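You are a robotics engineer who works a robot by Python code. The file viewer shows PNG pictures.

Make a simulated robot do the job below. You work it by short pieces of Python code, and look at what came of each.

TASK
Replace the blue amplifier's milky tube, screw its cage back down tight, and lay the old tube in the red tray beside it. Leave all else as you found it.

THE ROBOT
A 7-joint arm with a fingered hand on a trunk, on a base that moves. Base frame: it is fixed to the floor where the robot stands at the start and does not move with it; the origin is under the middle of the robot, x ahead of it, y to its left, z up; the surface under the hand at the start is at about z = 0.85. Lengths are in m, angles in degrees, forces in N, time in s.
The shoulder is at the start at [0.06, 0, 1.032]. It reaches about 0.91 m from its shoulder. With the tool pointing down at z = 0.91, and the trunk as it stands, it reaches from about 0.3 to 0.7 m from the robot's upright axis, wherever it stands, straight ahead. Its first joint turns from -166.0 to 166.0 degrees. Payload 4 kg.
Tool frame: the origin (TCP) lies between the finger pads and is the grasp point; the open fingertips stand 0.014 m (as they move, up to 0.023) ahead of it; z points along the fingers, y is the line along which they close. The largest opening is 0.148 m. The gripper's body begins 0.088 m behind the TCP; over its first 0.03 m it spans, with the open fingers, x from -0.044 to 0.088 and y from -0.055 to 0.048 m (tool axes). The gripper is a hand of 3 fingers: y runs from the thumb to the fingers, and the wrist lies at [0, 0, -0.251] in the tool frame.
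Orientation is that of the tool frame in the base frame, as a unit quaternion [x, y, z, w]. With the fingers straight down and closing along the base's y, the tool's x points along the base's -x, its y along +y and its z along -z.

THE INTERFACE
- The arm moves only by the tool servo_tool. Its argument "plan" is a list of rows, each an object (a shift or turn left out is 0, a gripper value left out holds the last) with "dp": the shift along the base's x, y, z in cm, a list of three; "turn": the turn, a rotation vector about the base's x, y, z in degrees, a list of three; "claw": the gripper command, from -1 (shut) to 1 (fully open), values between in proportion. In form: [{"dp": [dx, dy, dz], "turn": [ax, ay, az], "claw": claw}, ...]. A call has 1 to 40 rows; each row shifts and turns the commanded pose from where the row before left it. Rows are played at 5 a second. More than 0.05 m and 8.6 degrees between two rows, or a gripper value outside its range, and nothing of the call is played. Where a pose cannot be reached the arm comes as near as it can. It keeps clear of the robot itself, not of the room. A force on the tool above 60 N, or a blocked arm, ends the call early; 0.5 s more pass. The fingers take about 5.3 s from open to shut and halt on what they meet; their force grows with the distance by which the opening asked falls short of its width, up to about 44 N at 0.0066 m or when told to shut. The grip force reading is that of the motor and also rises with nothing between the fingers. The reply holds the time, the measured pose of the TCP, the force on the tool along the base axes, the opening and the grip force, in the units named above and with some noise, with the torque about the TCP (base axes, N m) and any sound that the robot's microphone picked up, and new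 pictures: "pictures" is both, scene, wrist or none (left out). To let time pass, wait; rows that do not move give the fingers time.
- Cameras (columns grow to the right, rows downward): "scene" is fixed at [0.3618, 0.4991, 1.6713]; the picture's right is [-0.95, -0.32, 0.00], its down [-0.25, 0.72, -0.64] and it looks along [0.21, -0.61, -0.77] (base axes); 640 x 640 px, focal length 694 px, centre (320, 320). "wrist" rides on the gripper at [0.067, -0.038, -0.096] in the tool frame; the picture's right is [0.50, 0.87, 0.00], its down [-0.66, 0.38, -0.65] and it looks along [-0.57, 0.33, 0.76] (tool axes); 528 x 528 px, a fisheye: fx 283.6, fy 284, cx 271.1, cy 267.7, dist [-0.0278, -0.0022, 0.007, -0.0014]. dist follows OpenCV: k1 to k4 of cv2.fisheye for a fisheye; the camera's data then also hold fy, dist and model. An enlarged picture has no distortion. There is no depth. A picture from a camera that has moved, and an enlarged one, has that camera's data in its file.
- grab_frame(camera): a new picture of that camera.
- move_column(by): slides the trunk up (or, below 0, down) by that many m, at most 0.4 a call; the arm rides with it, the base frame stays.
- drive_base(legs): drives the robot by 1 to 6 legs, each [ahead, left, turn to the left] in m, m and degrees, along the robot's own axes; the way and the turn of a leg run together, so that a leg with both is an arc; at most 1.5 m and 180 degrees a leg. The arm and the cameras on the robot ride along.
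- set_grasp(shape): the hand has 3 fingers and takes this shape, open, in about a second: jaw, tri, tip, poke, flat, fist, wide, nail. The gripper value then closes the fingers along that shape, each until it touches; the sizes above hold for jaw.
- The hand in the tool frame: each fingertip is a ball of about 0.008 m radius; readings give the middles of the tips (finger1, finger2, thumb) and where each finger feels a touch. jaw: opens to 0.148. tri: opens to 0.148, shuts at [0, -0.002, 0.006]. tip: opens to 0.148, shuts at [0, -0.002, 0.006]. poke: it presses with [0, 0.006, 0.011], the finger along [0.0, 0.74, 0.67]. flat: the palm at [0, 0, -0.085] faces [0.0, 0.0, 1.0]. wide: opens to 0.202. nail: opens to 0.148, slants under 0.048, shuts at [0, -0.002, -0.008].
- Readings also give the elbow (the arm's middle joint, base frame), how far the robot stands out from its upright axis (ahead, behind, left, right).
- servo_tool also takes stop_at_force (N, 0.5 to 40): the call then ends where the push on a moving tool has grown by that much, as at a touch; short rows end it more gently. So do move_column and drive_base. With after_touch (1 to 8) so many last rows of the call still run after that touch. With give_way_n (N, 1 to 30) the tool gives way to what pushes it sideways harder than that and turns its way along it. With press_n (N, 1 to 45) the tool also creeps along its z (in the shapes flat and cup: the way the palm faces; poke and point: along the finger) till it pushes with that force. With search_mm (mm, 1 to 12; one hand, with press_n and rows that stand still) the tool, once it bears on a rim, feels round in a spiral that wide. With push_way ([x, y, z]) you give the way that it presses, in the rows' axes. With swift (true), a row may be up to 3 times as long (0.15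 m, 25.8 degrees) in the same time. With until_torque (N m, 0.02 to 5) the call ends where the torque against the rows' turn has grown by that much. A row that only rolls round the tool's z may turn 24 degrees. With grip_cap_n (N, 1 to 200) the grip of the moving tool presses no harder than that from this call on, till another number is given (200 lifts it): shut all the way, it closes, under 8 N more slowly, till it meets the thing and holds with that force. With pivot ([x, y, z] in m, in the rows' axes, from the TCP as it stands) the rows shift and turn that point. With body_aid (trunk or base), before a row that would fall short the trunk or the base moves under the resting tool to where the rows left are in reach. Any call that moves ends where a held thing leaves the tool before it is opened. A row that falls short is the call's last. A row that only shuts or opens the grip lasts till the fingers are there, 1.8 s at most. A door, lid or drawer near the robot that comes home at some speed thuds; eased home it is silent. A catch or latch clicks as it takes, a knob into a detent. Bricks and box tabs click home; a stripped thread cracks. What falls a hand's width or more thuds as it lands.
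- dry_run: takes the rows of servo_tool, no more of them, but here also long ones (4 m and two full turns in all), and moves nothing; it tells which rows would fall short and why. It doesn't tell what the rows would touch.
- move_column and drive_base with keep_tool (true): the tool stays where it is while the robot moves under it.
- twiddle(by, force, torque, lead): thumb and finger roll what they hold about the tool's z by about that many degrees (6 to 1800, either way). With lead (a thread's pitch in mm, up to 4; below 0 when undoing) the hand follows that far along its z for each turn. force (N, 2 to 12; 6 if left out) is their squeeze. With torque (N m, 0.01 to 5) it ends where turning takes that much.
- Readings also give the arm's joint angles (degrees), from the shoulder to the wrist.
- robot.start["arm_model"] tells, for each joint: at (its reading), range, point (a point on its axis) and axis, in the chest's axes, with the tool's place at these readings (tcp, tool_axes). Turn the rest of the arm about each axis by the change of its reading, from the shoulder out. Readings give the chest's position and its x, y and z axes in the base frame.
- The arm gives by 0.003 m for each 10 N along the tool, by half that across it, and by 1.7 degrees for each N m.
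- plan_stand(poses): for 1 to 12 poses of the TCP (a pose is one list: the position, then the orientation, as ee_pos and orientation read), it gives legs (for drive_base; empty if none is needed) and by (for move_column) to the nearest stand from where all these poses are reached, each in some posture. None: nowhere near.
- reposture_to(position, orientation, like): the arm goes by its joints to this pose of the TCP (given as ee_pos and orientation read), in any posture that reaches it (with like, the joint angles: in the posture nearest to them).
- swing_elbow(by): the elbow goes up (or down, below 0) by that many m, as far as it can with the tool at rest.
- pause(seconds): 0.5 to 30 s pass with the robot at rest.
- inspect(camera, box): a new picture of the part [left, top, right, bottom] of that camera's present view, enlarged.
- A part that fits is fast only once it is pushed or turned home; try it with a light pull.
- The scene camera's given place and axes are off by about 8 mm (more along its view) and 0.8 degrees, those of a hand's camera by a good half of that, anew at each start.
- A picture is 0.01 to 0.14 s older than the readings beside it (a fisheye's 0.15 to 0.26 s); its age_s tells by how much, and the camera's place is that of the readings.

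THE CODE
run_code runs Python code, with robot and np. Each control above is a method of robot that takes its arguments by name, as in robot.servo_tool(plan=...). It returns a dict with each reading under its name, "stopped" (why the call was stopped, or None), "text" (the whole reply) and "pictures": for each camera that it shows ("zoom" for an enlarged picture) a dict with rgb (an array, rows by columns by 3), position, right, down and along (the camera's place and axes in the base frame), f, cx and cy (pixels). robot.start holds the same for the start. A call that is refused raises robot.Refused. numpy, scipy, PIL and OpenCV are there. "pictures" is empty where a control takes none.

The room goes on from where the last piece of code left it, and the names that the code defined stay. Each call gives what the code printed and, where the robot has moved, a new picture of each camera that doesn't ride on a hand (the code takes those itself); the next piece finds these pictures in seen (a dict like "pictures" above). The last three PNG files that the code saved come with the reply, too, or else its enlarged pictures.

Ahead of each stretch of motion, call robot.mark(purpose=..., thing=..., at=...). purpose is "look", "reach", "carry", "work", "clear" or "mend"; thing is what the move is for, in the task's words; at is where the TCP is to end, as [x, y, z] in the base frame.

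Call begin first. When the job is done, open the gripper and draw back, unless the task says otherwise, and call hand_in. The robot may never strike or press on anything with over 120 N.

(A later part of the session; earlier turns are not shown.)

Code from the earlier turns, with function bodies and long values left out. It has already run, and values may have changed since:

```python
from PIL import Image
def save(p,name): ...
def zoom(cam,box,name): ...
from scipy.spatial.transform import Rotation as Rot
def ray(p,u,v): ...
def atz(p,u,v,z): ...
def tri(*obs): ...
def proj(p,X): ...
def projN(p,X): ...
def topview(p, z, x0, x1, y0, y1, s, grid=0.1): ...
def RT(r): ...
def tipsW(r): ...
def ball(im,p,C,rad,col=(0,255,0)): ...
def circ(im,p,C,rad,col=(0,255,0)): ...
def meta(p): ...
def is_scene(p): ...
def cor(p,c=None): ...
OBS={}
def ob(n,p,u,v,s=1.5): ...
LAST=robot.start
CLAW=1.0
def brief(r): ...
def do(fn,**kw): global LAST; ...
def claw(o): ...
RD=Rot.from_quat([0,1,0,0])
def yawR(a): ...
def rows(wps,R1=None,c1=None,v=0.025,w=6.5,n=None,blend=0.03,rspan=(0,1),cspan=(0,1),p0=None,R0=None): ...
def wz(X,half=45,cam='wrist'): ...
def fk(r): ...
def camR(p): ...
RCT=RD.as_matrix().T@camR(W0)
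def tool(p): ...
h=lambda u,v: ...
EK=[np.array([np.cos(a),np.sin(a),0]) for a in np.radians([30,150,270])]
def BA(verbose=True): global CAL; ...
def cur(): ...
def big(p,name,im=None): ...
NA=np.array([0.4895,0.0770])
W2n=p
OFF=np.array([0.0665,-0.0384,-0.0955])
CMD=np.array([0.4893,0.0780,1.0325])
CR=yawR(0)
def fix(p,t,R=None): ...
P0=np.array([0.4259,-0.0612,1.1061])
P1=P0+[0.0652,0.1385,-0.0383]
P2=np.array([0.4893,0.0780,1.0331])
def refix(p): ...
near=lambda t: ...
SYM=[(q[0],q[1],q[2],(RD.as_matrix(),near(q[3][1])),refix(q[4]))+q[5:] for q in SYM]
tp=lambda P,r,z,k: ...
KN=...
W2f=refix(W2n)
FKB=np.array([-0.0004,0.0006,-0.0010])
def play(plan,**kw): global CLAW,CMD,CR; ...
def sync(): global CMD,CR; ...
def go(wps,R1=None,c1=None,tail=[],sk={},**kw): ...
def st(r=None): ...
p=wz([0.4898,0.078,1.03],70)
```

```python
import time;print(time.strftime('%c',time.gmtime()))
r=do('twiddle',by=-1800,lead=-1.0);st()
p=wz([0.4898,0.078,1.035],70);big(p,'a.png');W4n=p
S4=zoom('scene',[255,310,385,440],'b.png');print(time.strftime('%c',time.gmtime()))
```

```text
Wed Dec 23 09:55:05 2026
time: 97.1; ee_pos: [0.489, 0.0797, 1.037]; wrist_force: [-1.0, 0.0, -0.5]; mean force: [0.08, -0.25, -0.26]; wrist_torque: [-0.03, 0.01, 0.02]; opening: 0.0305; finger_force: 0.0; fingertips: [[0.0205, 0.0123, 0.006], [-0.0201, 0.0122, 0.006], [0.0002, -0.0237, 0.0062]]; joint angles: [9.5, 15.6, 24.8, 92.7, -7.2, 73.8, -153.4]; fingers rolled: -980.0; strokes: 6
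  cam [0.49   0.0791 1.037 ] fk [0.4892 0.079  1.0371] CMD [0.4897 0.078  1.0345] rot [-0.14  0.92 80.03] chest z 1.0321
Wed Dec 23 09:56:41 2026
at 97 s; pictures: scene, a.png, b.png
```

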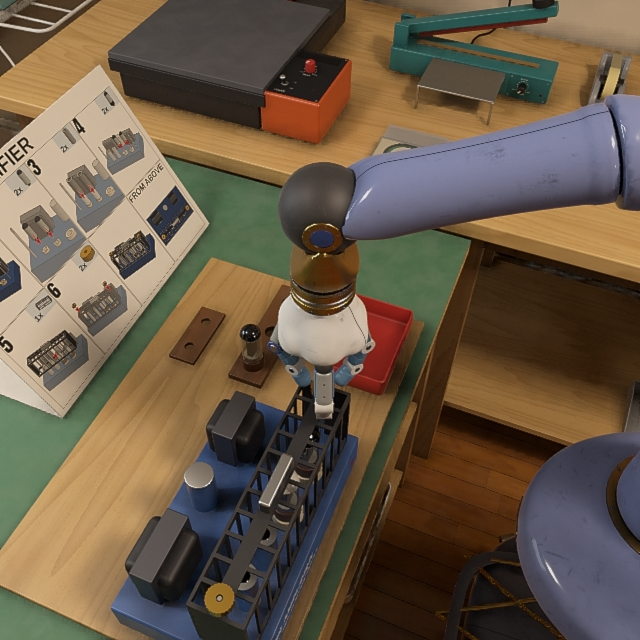

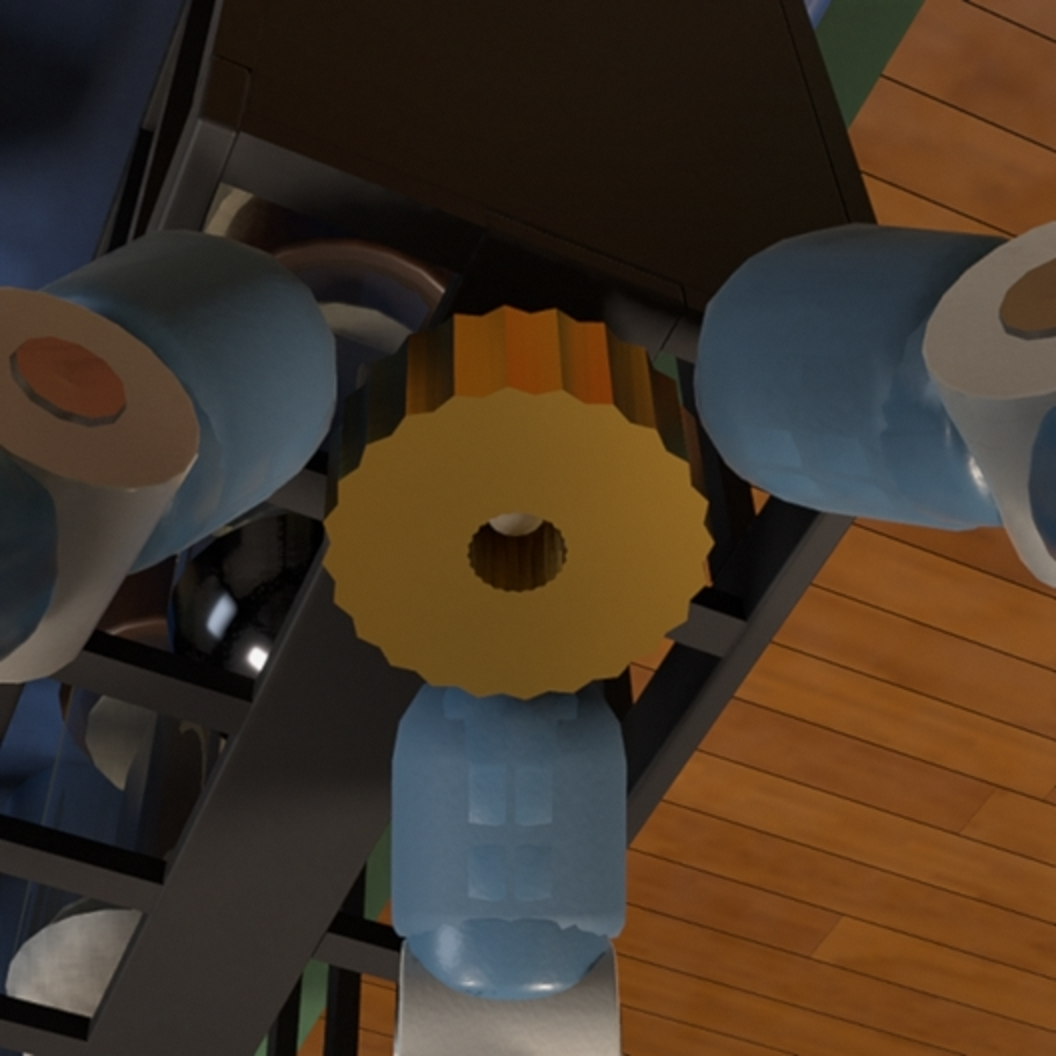

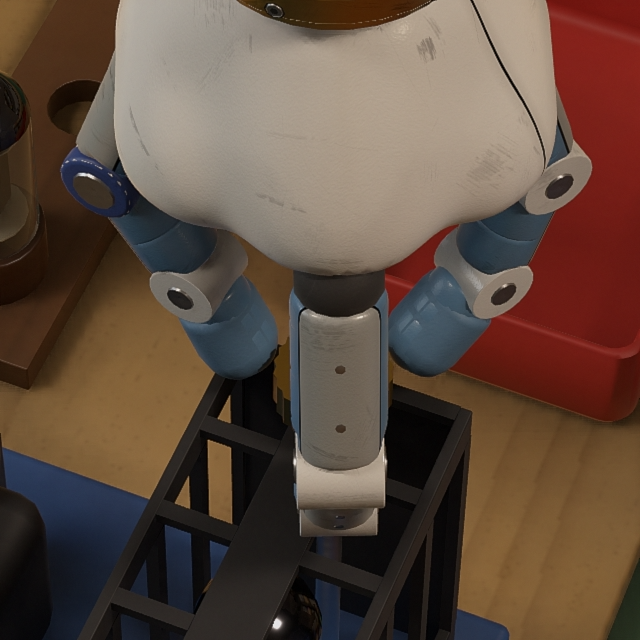

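```python
print(LAST['text']);R4=LAST
r=do('twiddle',by=-1080,lead=-1.0);st()
p=wz([0.4898,0.078,1.037],70);big(p,'a.png');W5n=p
S5=zoom('scene',[255,310,385,440],'b.png')
```

```text
time: 97.1
ee_pos: [0.489, 0.0797, 1.037]
orientation: [-0.643, 0.766, -0.001, -0.006]
wrist_force: [-1.0, 0.0, -0.5]
mean force: [0.08, -0.25, -0.26]
wrist_torque: [-0.03, 0.01, 0.02]
opening: 0.0305
finger_force: 0.0
shape: tip
fingertips: [[0.0205, 0.0123, 0.006], [-0.0201, 0.0122, 0.006], [0.0002, -0.0237, 0.0062]]
joint angles: [9.5, 15.6, 24.8, 92.7, -7.2, 73.8, -153.4]
elbow: [0.1814, -0.0073, 1.3488]
trunk travel left (down, up): [-0.466, 0.124]
robot x, y, heading: [-0.0001, 0.0008, 0.1]
stands out: [0.557, 0.285, 0.32, 0.261]
chest position: [0.0002, -0.0005, 1.0321]
chest axes: [[1.0, 0.0, -0.0001], [0.0, 1.0, -0.0001], [0.0001, 0.0001, 1.0]]
fingers rolled: -980.0
strokes: 6
time: 122.5; ee_pos: [0.4904, 0.08, 1.041]; wrist_force: [0.8, -1.2, -1.3]; wrist_torque: [0.0, 0.03, 0.02]; opening: 0.0218; finger_force: 9.4; fingertips: [[0.0157, 0.0087, 0.005], [-0.0147, 0.0085, 0.005], [0.0005, -0.0177, 0.0047]]; touch: [[0.0109, 0.0064, 0.0045], [-0.0104, 0.0072, 0.0047], [0.0008, -0.0122, 0.0055]]; joint angles: [9.5, 15.6, 25.2, 92.1, -7.7, 74.4, -153.2]; fingers rolled: -360.0; strokes: 3; stopped: it has come off its thread and is still held
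  cam [0.4905 0.0799 1.0405] fk [0.4899 0.0796 1.0407] CMD [0.4897 0.078  1.0345] rot [-0.73  0.86 80.14] chest z 1.0321
at 122 s; pictures: scene, a.png, b.png
```

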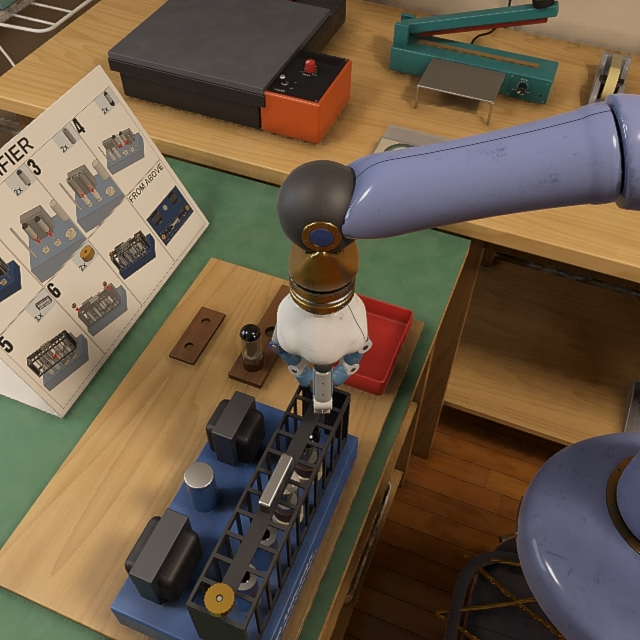

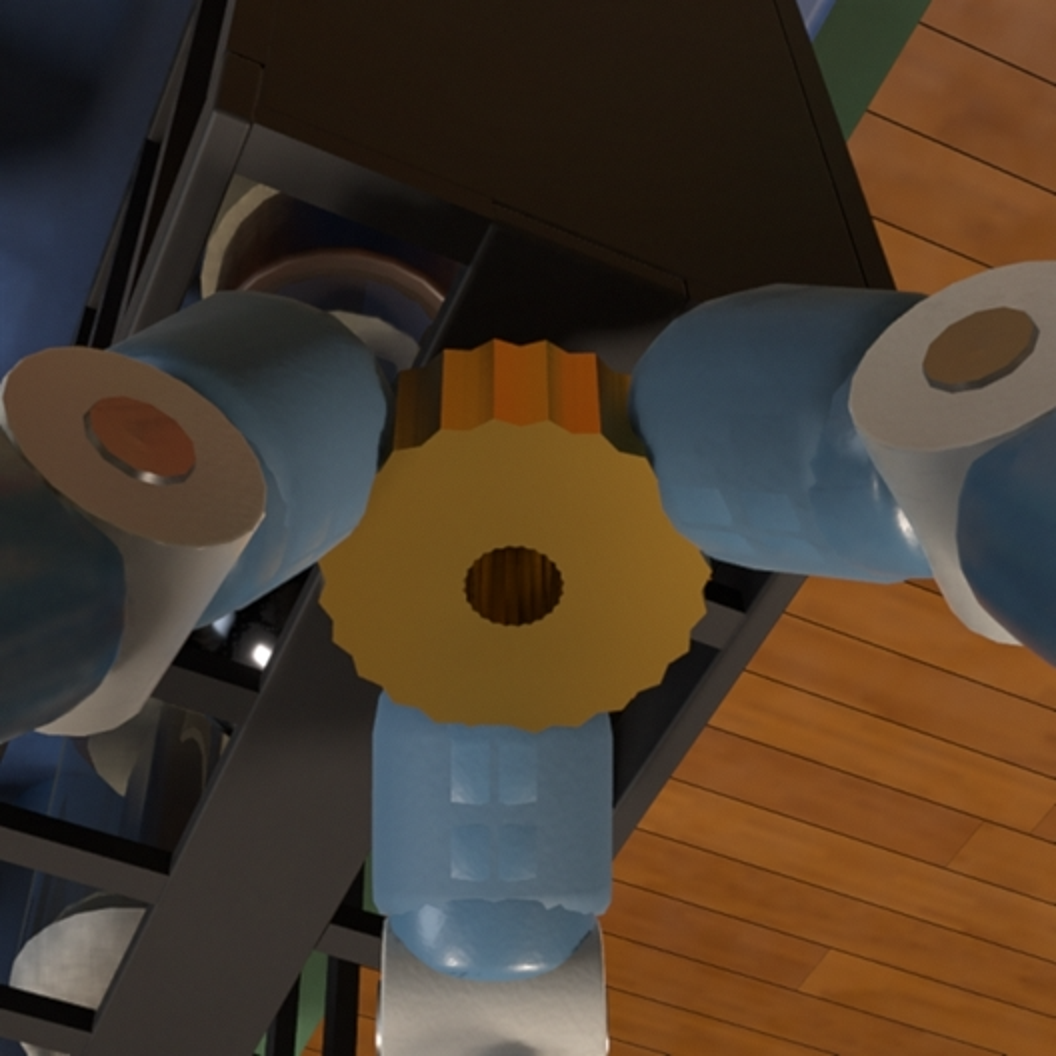

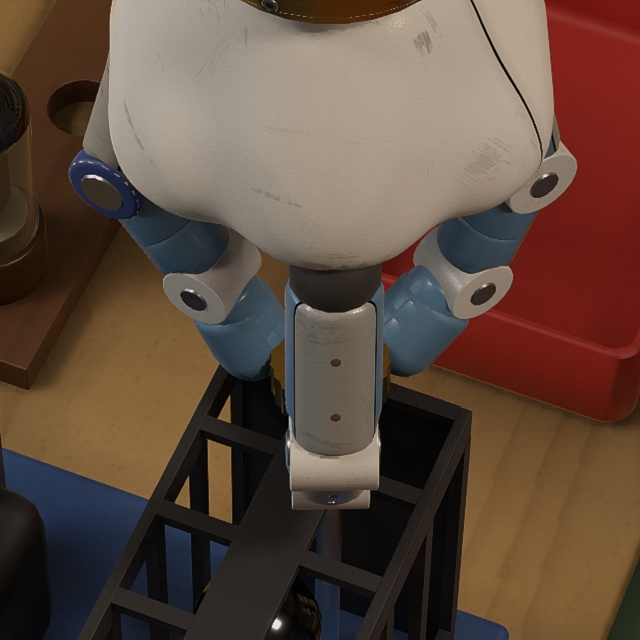

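```python
R5=LAST;sync();CLAW=claw(0.022)
AX=np.array([0.0585,0.9983,0]);AY=np.array([0.9983,-0.0585,0]);YAW=-3.35
PA=np.array([0.5826,0.0848,0])+0.0145*AX
robot.mark(purpose='carry',thing='first cage nut, to rest on the transformer top',at=[PA[0],PA[1],0.993])
r=go([[CMD[0],CMD[1],1.062],[PA[0],PA[1],1.056],[PA[0],PA[1],1.001]],R1=yawR(YAW),rspan=(0.06,0.95),blend=0.025);st()
p=wz([PA[0],PA[1],0.99],80);im=p['rgb'].copy();W6n=p
circ(im,cor(fix(p,CMD)),[PA[0],PA[1],0.9817],0.013);big(p,'a.png',im)
S6=zoom('scene',[180,340,310,470],'b.png')
```

```text
time: 123.6; ee_pos: [0.4931, 0.0815, 1.0587]; wrist_force: [-0.2, -0.2, 0.2]; wrist_torque: [0.02, 0.01, 0.06]; opening: 0.0012; finger_force: 0.1; fingertips: [[-0.0059, 0.0052, -0.0014], [-0.0129, -0.0061, 0.003], [0.0007, -0.0062, 0.0028]]; joint angles: [8.6, 15.7, 24.6, 88.7, -7.5, 77.6, -147.5]; joints allow a turn about the tool's z of: [330.0, -30.0]; heard: thud; stopped in row 5: the held thing left the tool; the commanded pose is now the measured one
  cam [0.4942 0.0812 1.0583] fk [0.4935 0.0812 1.0585] CMD [0.4935 0.0813 1.0585] rot [-0.62  0.95 74.36] chest z 1.0321
at 124 s; pictures: scene, a.png, b.png
```

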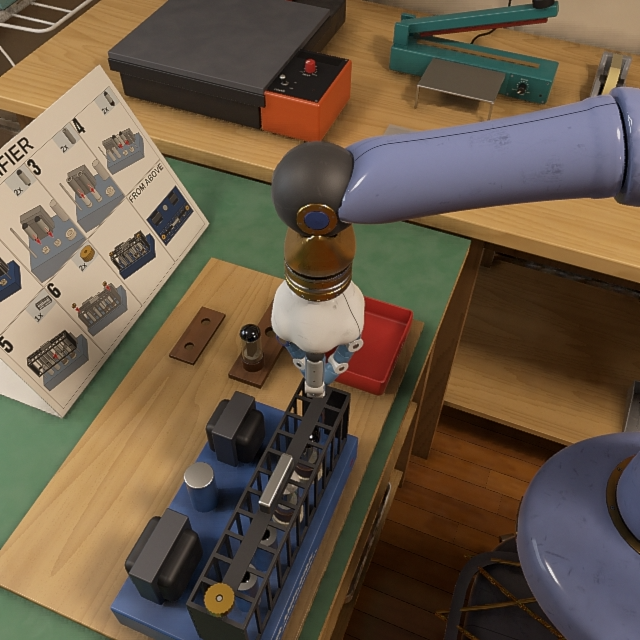

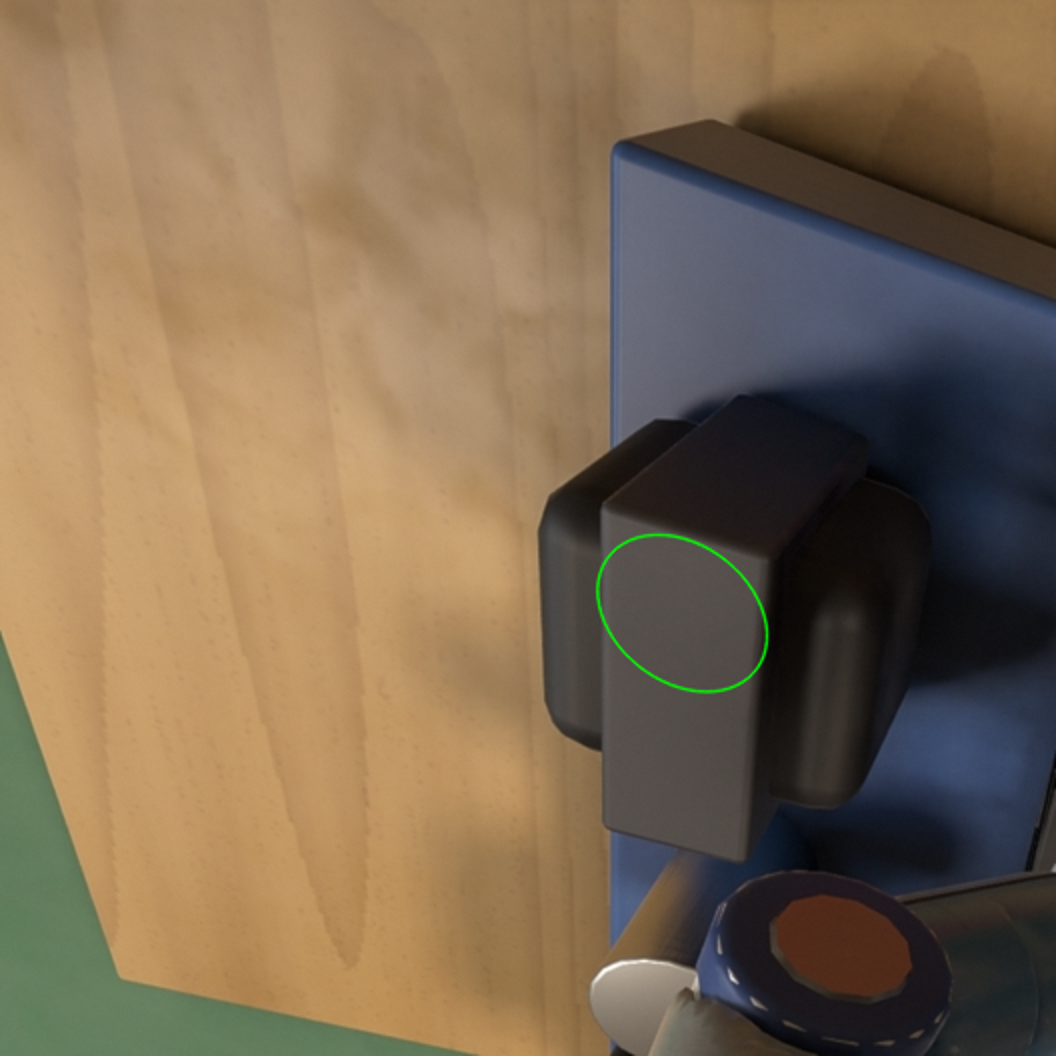

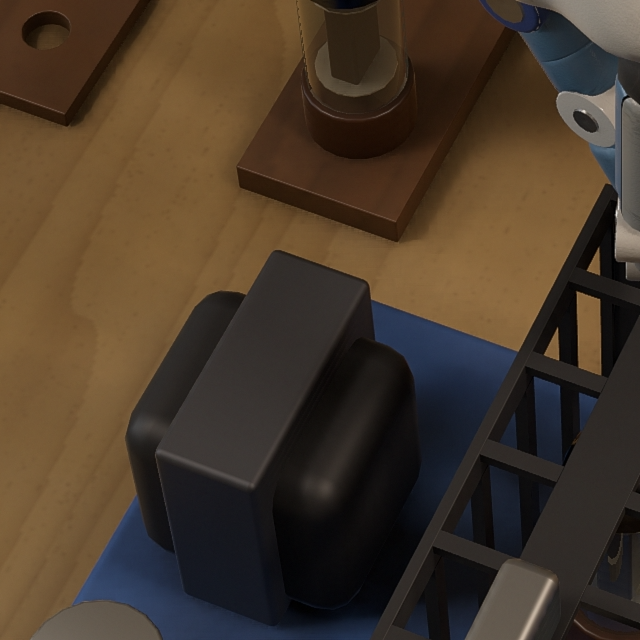

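```python
R6=LAST
W6=robot.grab_frame(camera='wrist')['pictures']['wrist'];big(W6,'a.png')
S6f=robot.grab_frame(camera='scene')['pictures']['scene'];big(S6f,'b.png')
S6z=zoom('scene',[260,270,460,470],'c.png')
```

```text
at 125 s; pictures: a.png, b.png, c.png
```

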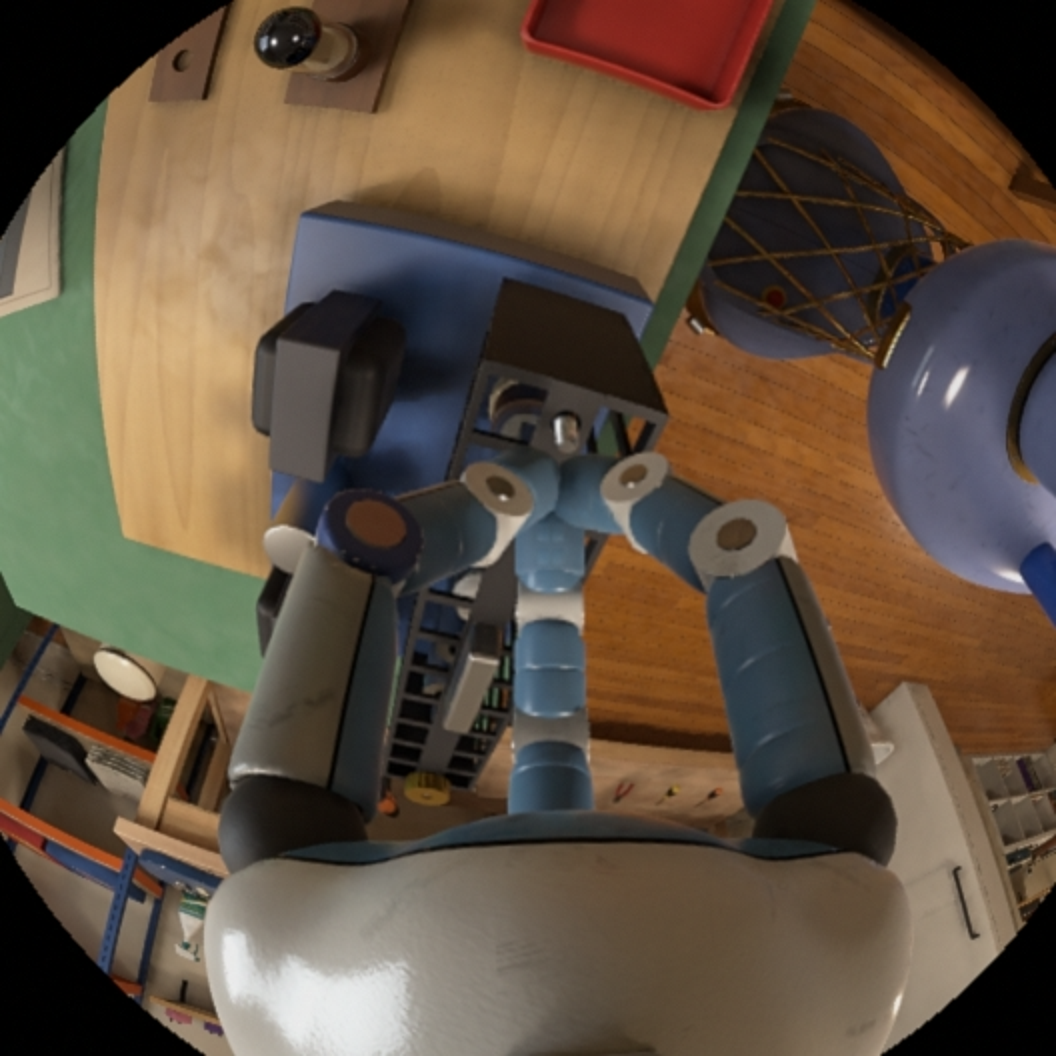

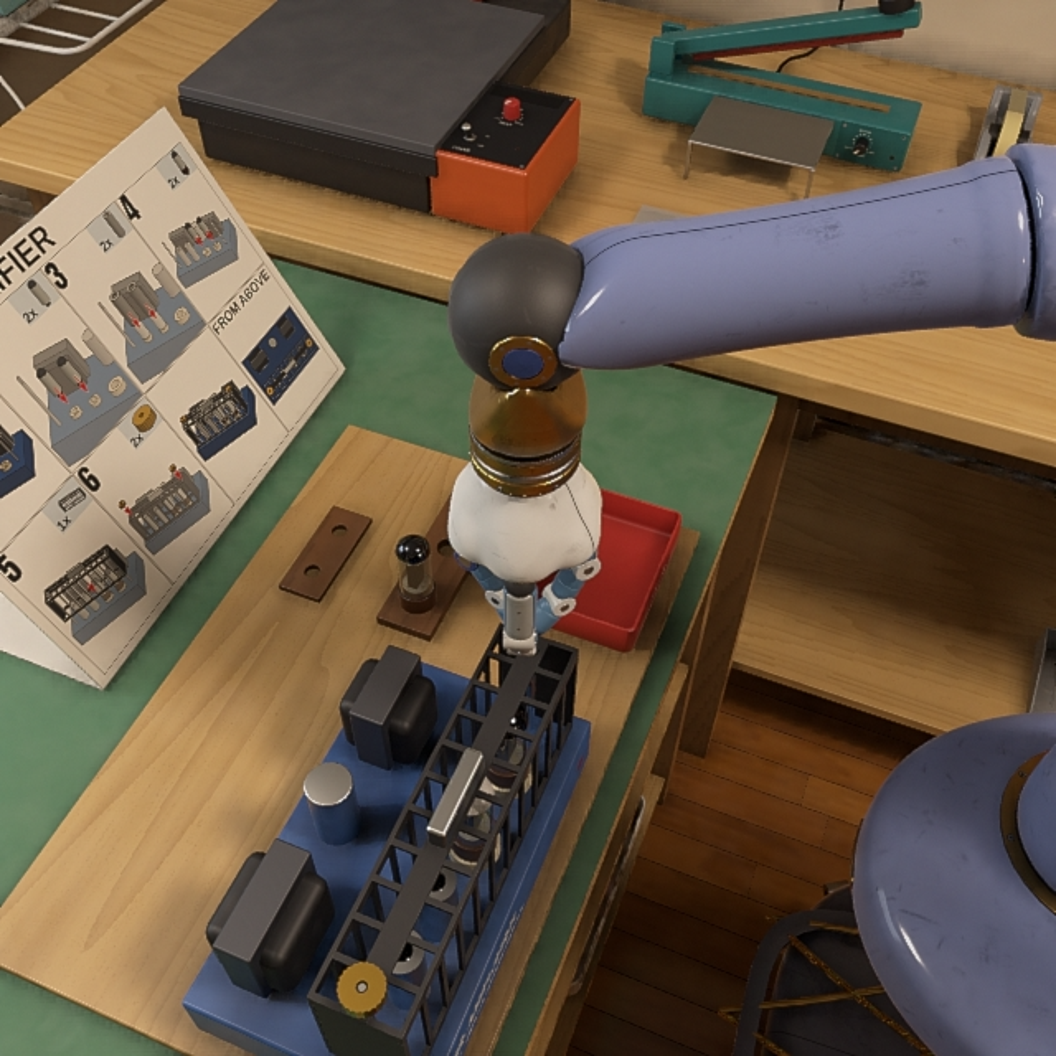

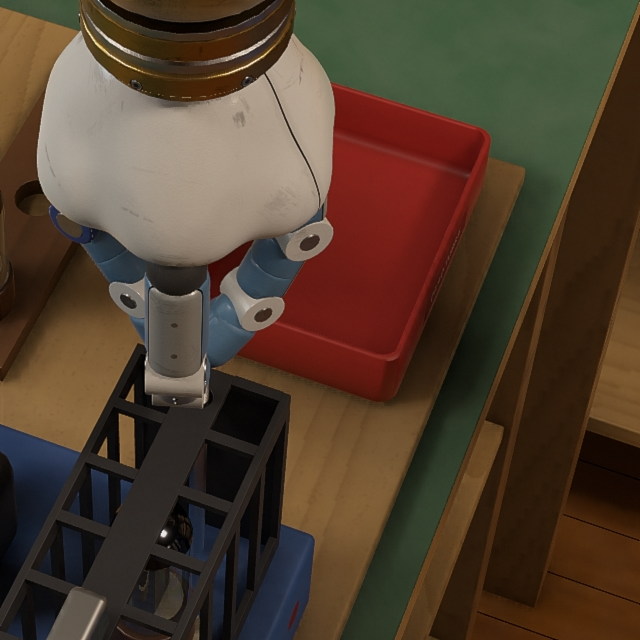

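```python
def tile(cam,boxes,name,cols=2):
    ps=[robot.inspect(camera=cam,box=b)['pictures']['zoom'] for b in boxes]
    ims=[p['rgb'] for p in ps]
    while len(ims)%cols: ims.append(ims[0]*0)
    Image.fromarray(np.vstack([np.hstack(ims[i:i+cols]) for i in range(0,len(ims),cols)])).save(name);return ps
TA=tile('wrist',[[330,40,490,200],[290,160,450,320],[280,280,400,400],[380,260,500,380]],'a.png')
TB=tile('scene',[[340,400,580,640],[420,240,640,460],[180,400,420,640],[440,440,640,640]],'b.png')
TC=tile('wrist',[[180,120,340,280],[170,270,300,400]],'c.png')
```

```text
at 125 s; pictures: a.png, b.png, c.png
```

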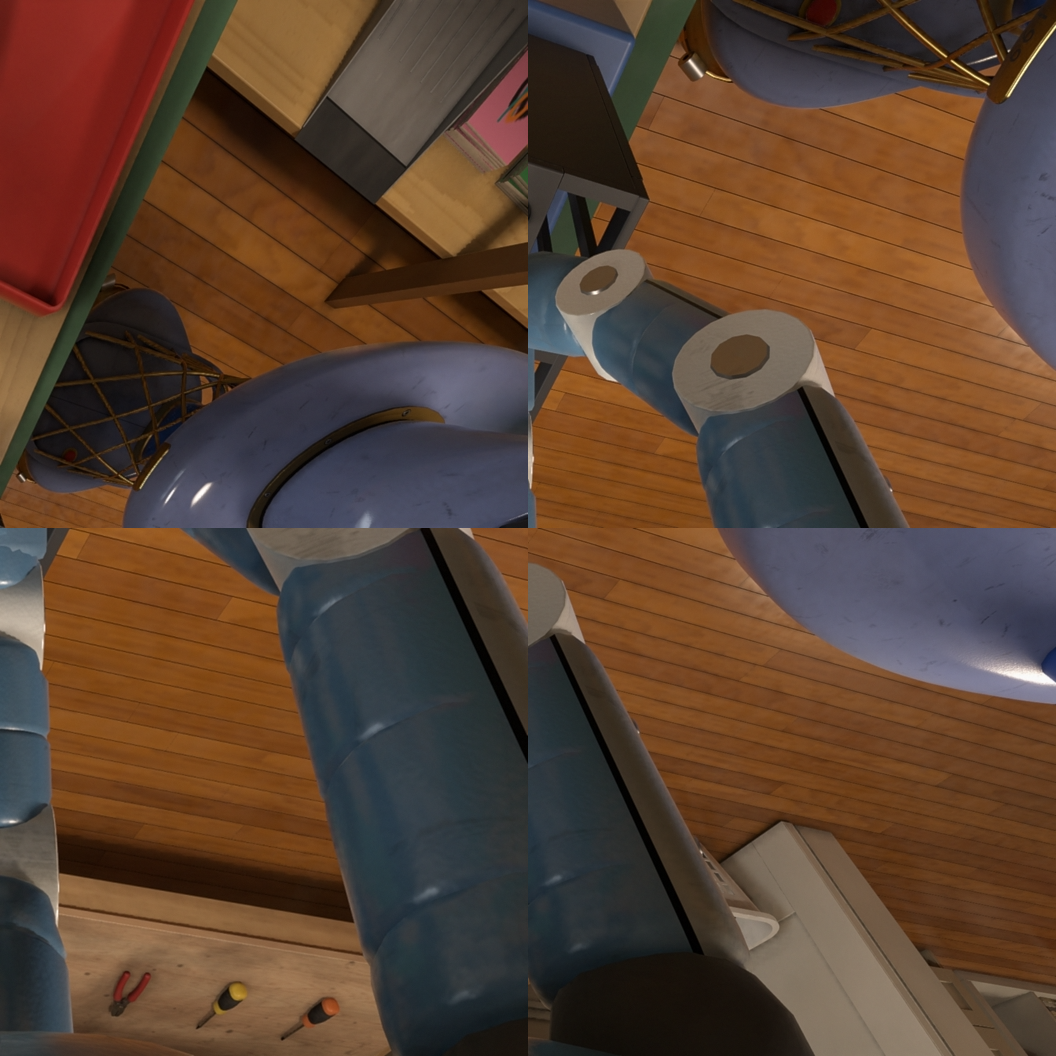

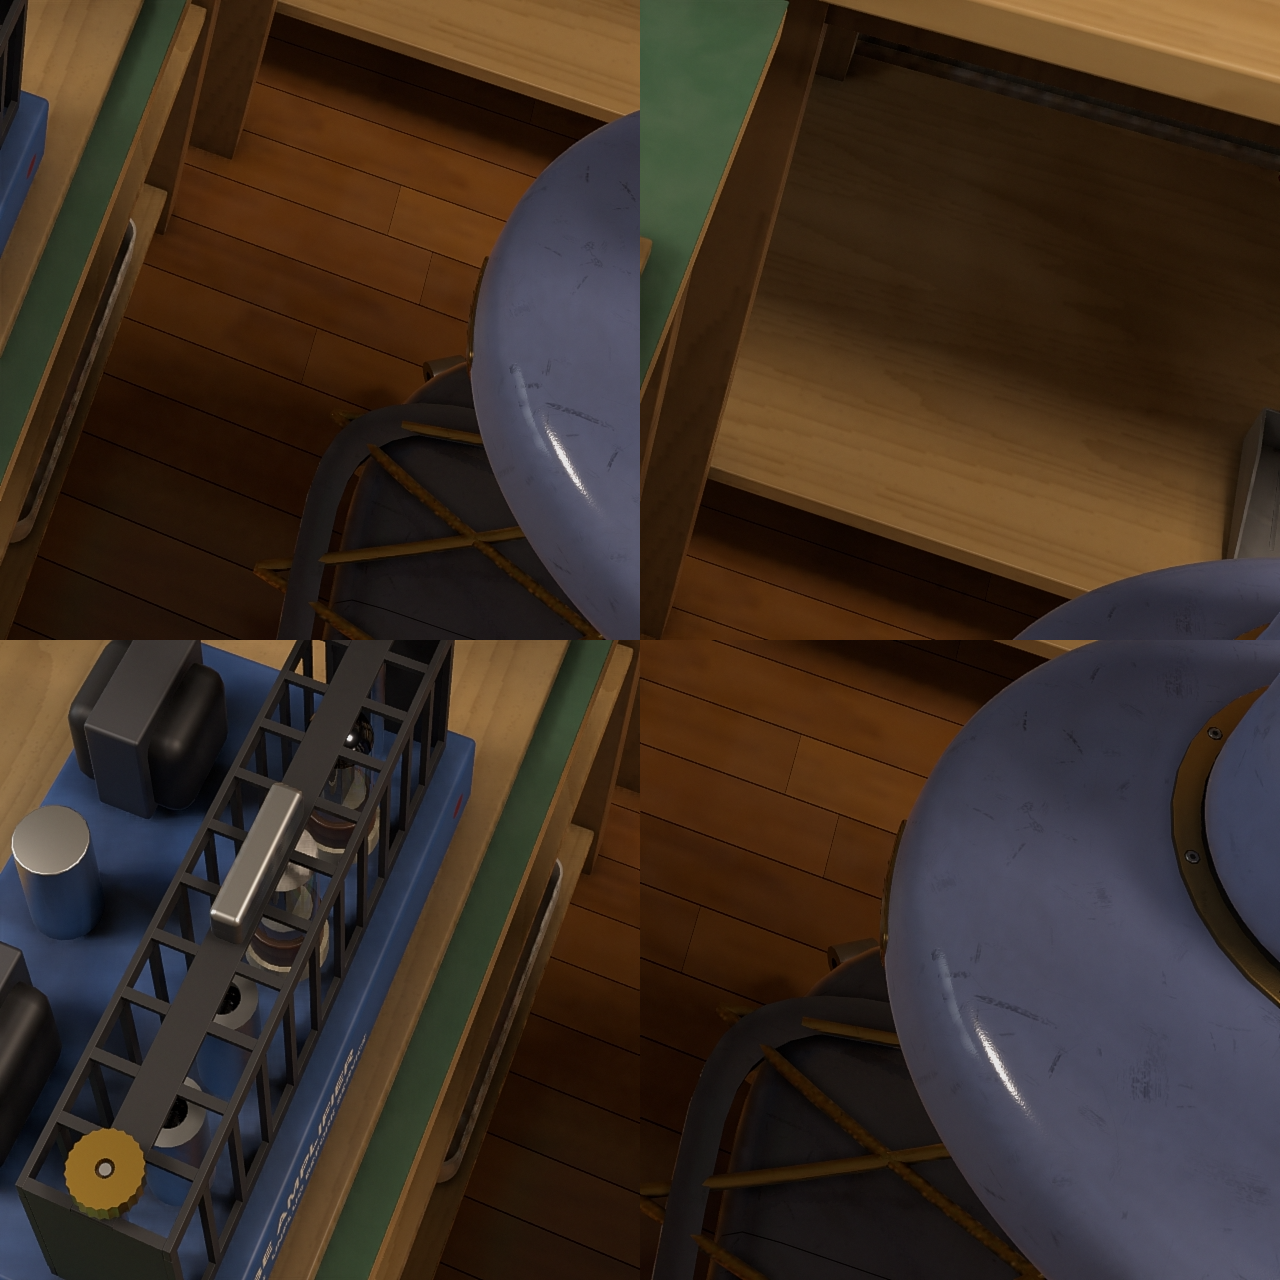

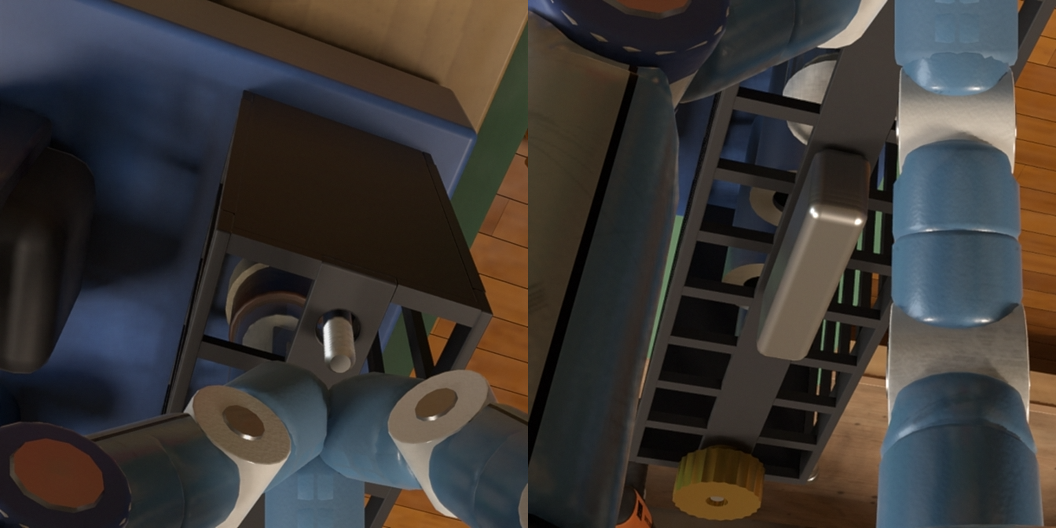

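```python
W6=robot.grab_frame(camera='wrist')['pictures']['wrist']
Image.fromarray(topview(cor(W6),0.0,-1.0,1.3,-0.8,1.8,0.0025,0.2)).save('a.png')
Image.fromarray(topview(cor(W6),0.855,0.2,1.1,-0.5,0.7,0.00125,0.1)).save('b.png')
TA=tile('wrist',[[345,50,425,130],[335,110,415,190],[400,90,490,180],[280,190,350,260]],'c.png')
```

```text
at 125 s; pictures: a.png, b.png, c.png
```

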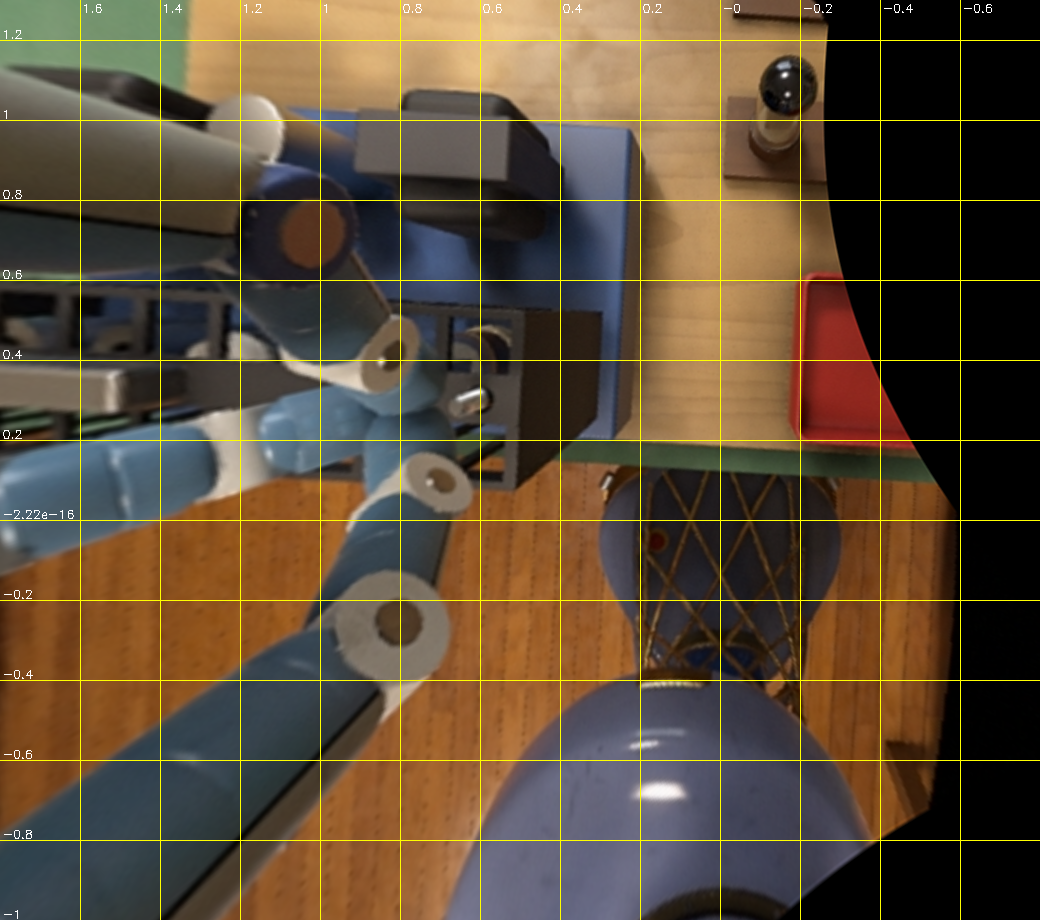

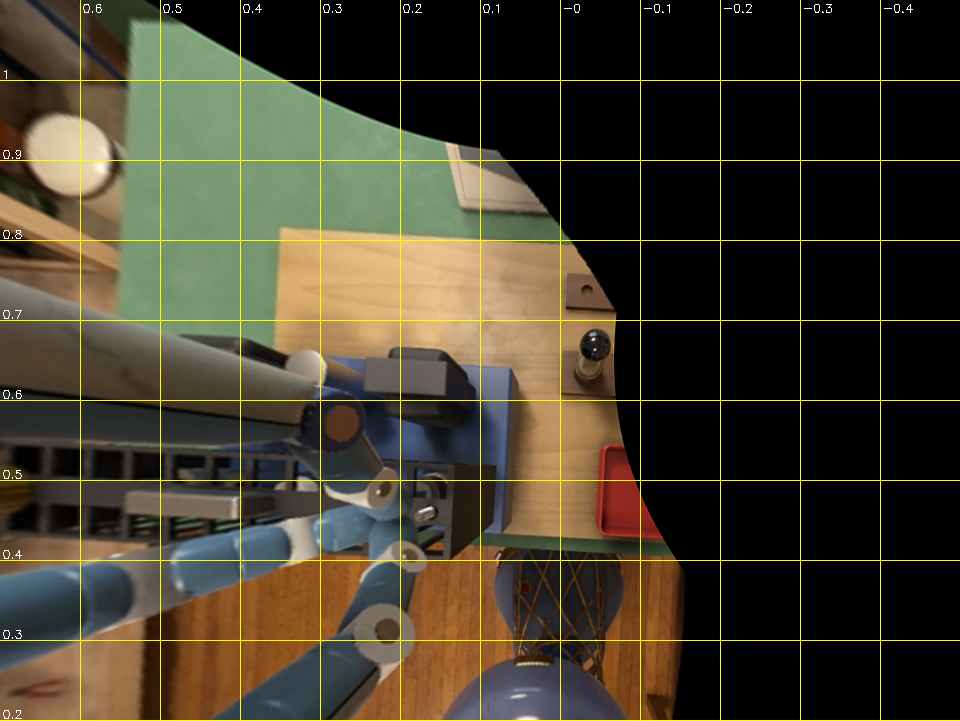

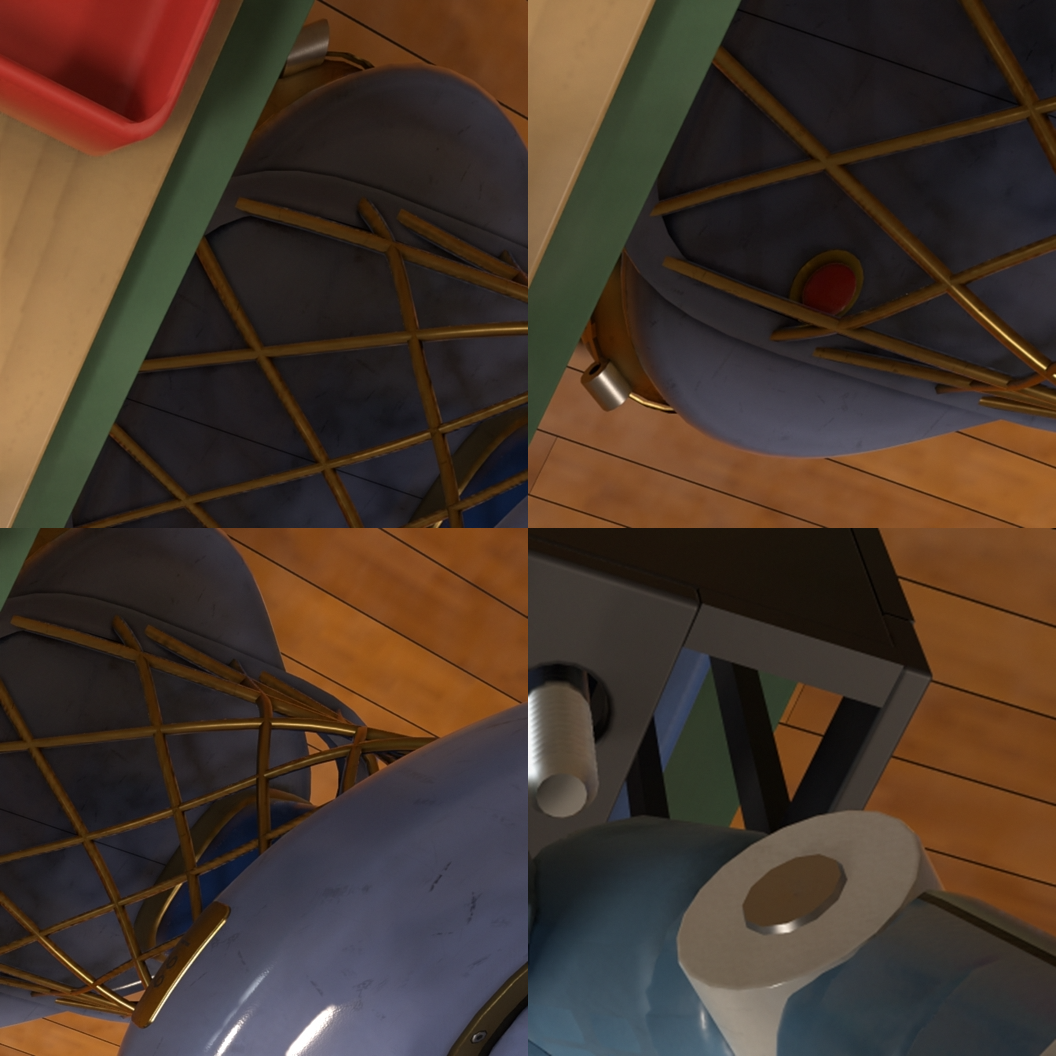

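```python
robot.mark(purpose='mend',thing='find the dropped cage nut',at=[0.33,0.26,1.08])
CLAW=-1.0
r=go([[0.47,0.09,1.085],[0.33,0.26,1.08]],R1=yawR(60),c1=claw(0.07),n=16,cspan=(0.1,1));st()
W7=robot.grab_frame(camera='wrist')['pictures']['wrist'];big(W7,'a.png')
Image.fromarray(topview(cor(W7),0.0,-1.0,1.3,-0.8,1.8,0.0025,0.2)).save('b.png')
```

```text
time: 128.9; ee_pos: [0.331, 0.26, 1.0811]; wrist_force: [0.3, -0.6, 0.1]; wrist_torque: [-0.01, -0.02, 0.0]; opening: 0.0701; finger_force: 0.1; fingertips: [[0.0369, 0.0207, 0.0059], [-0.0373, 0.0212, 0.0059], [-0.0006, -0.0433, 0.005]]; joint angles: [-8.8, 3.3, 36.8, 100.0, -2.2, 77.4, -104.0]; joints allow a turn about the tool's z of: [270.0, -70.0]
  cam [0.3303 0.2603 1.0795] fk [0.3305 0.2603 1.0798] CMD [0.33 0.26 1.08] rot [-0.13 -0.02 60.05] chest z 1.0321
at 129 s; pictures: scene, a.png, b.png
```

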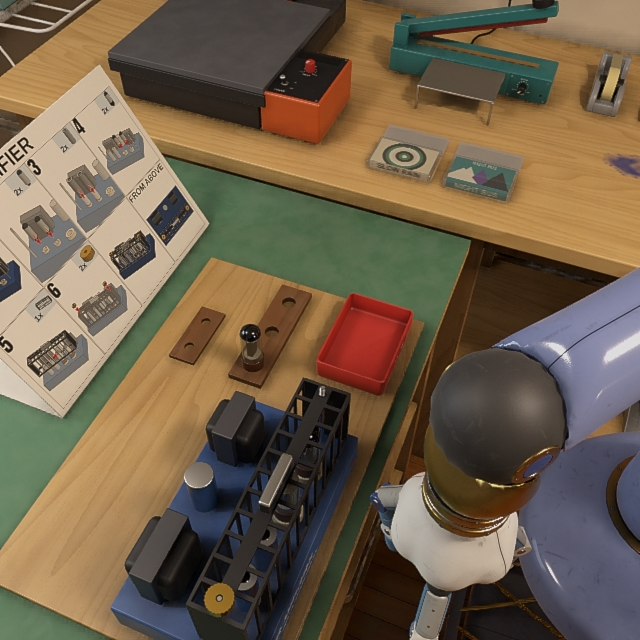

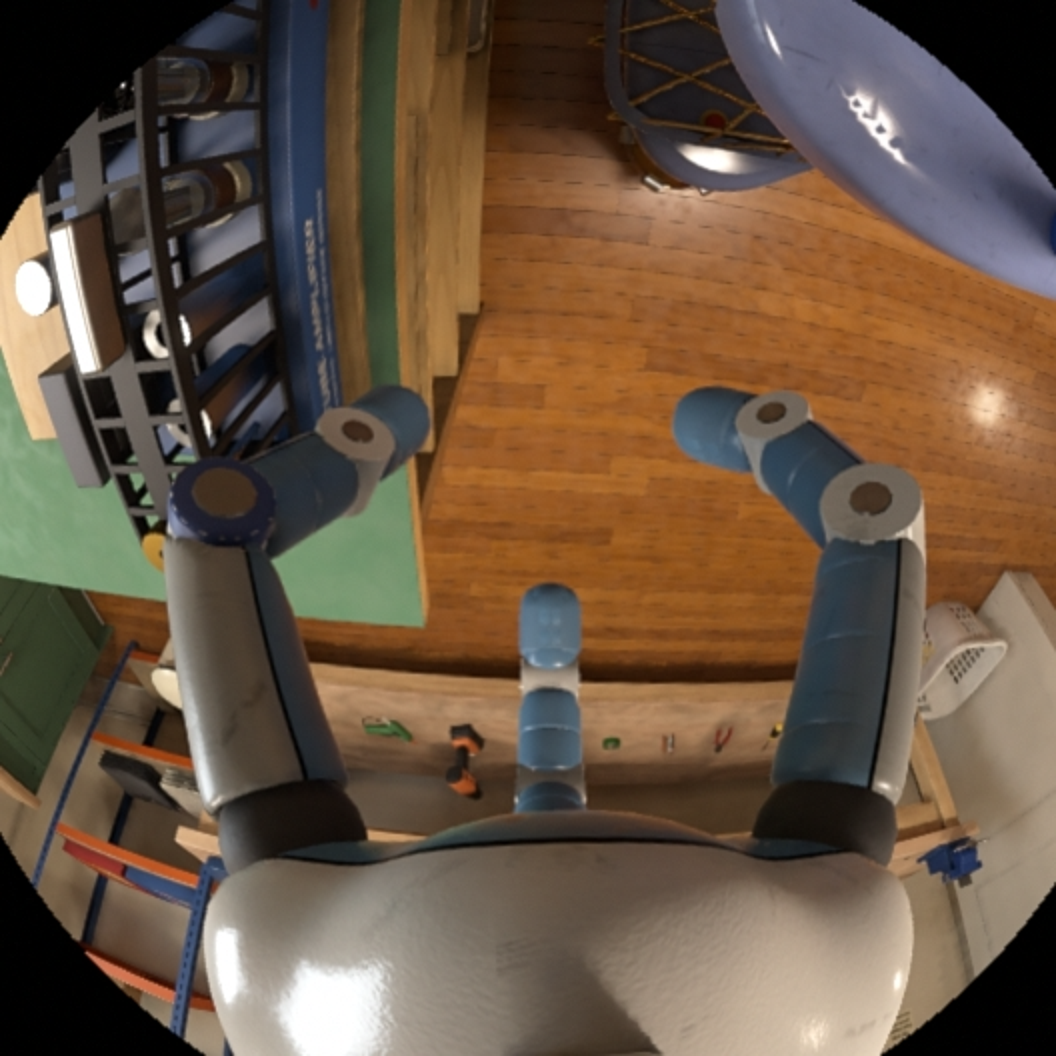

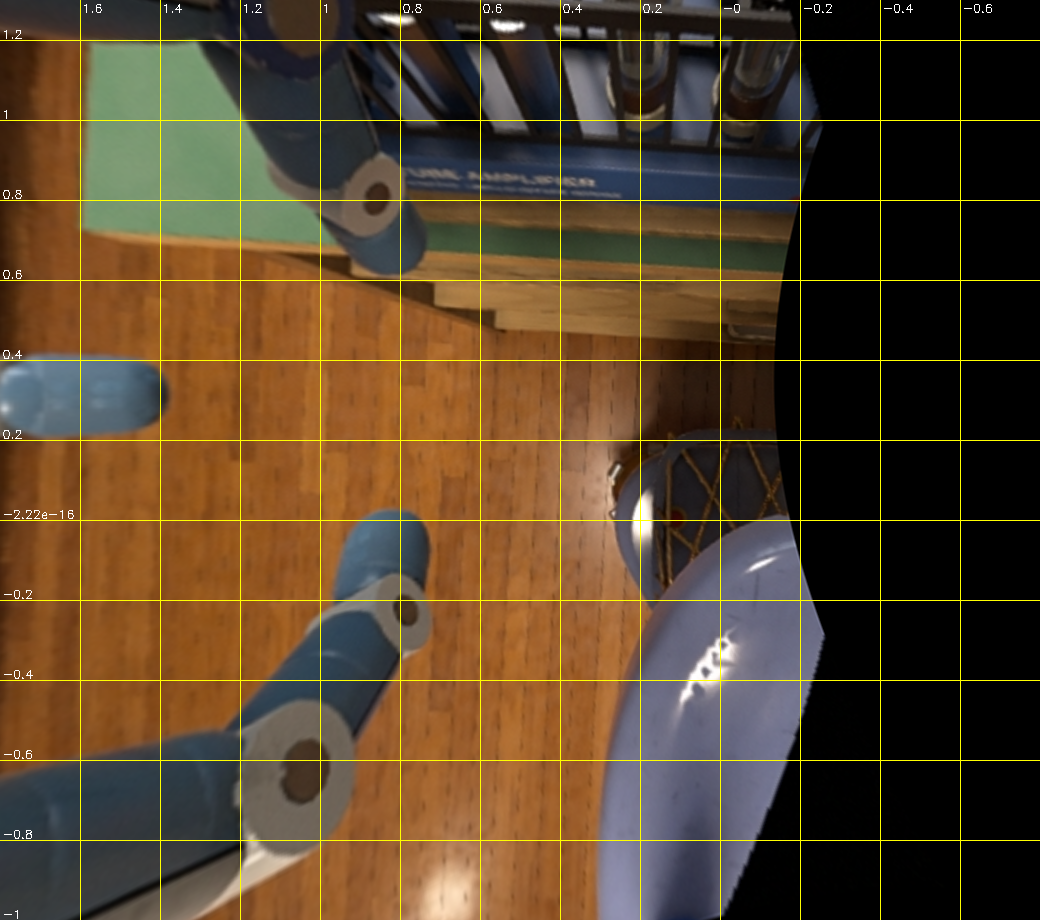

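```python
TA=tile('wrist',[[225,10,325,110],[225,90,325,190],[205,170,305,270],[300,70,400,170],[290,150,390,250],[200,250,300,350]],'a.png',3)
TB=tile('wrist',[[290,240,400,350],[380,100,480,200],[390,180,490,280],[440,140,528,228],[440,220,528,308],[60,260,210,410]],'b.png',3)
TC=tile('wrist',[[70,10,170,110],[50,70,170,190],[50,140,170,260],[160,0,260,100],[170,80,260,170],[300,0,400,100]],'c.png',3)
```

```text
at 129 s; pictures: a.png, b.png, c.png
```

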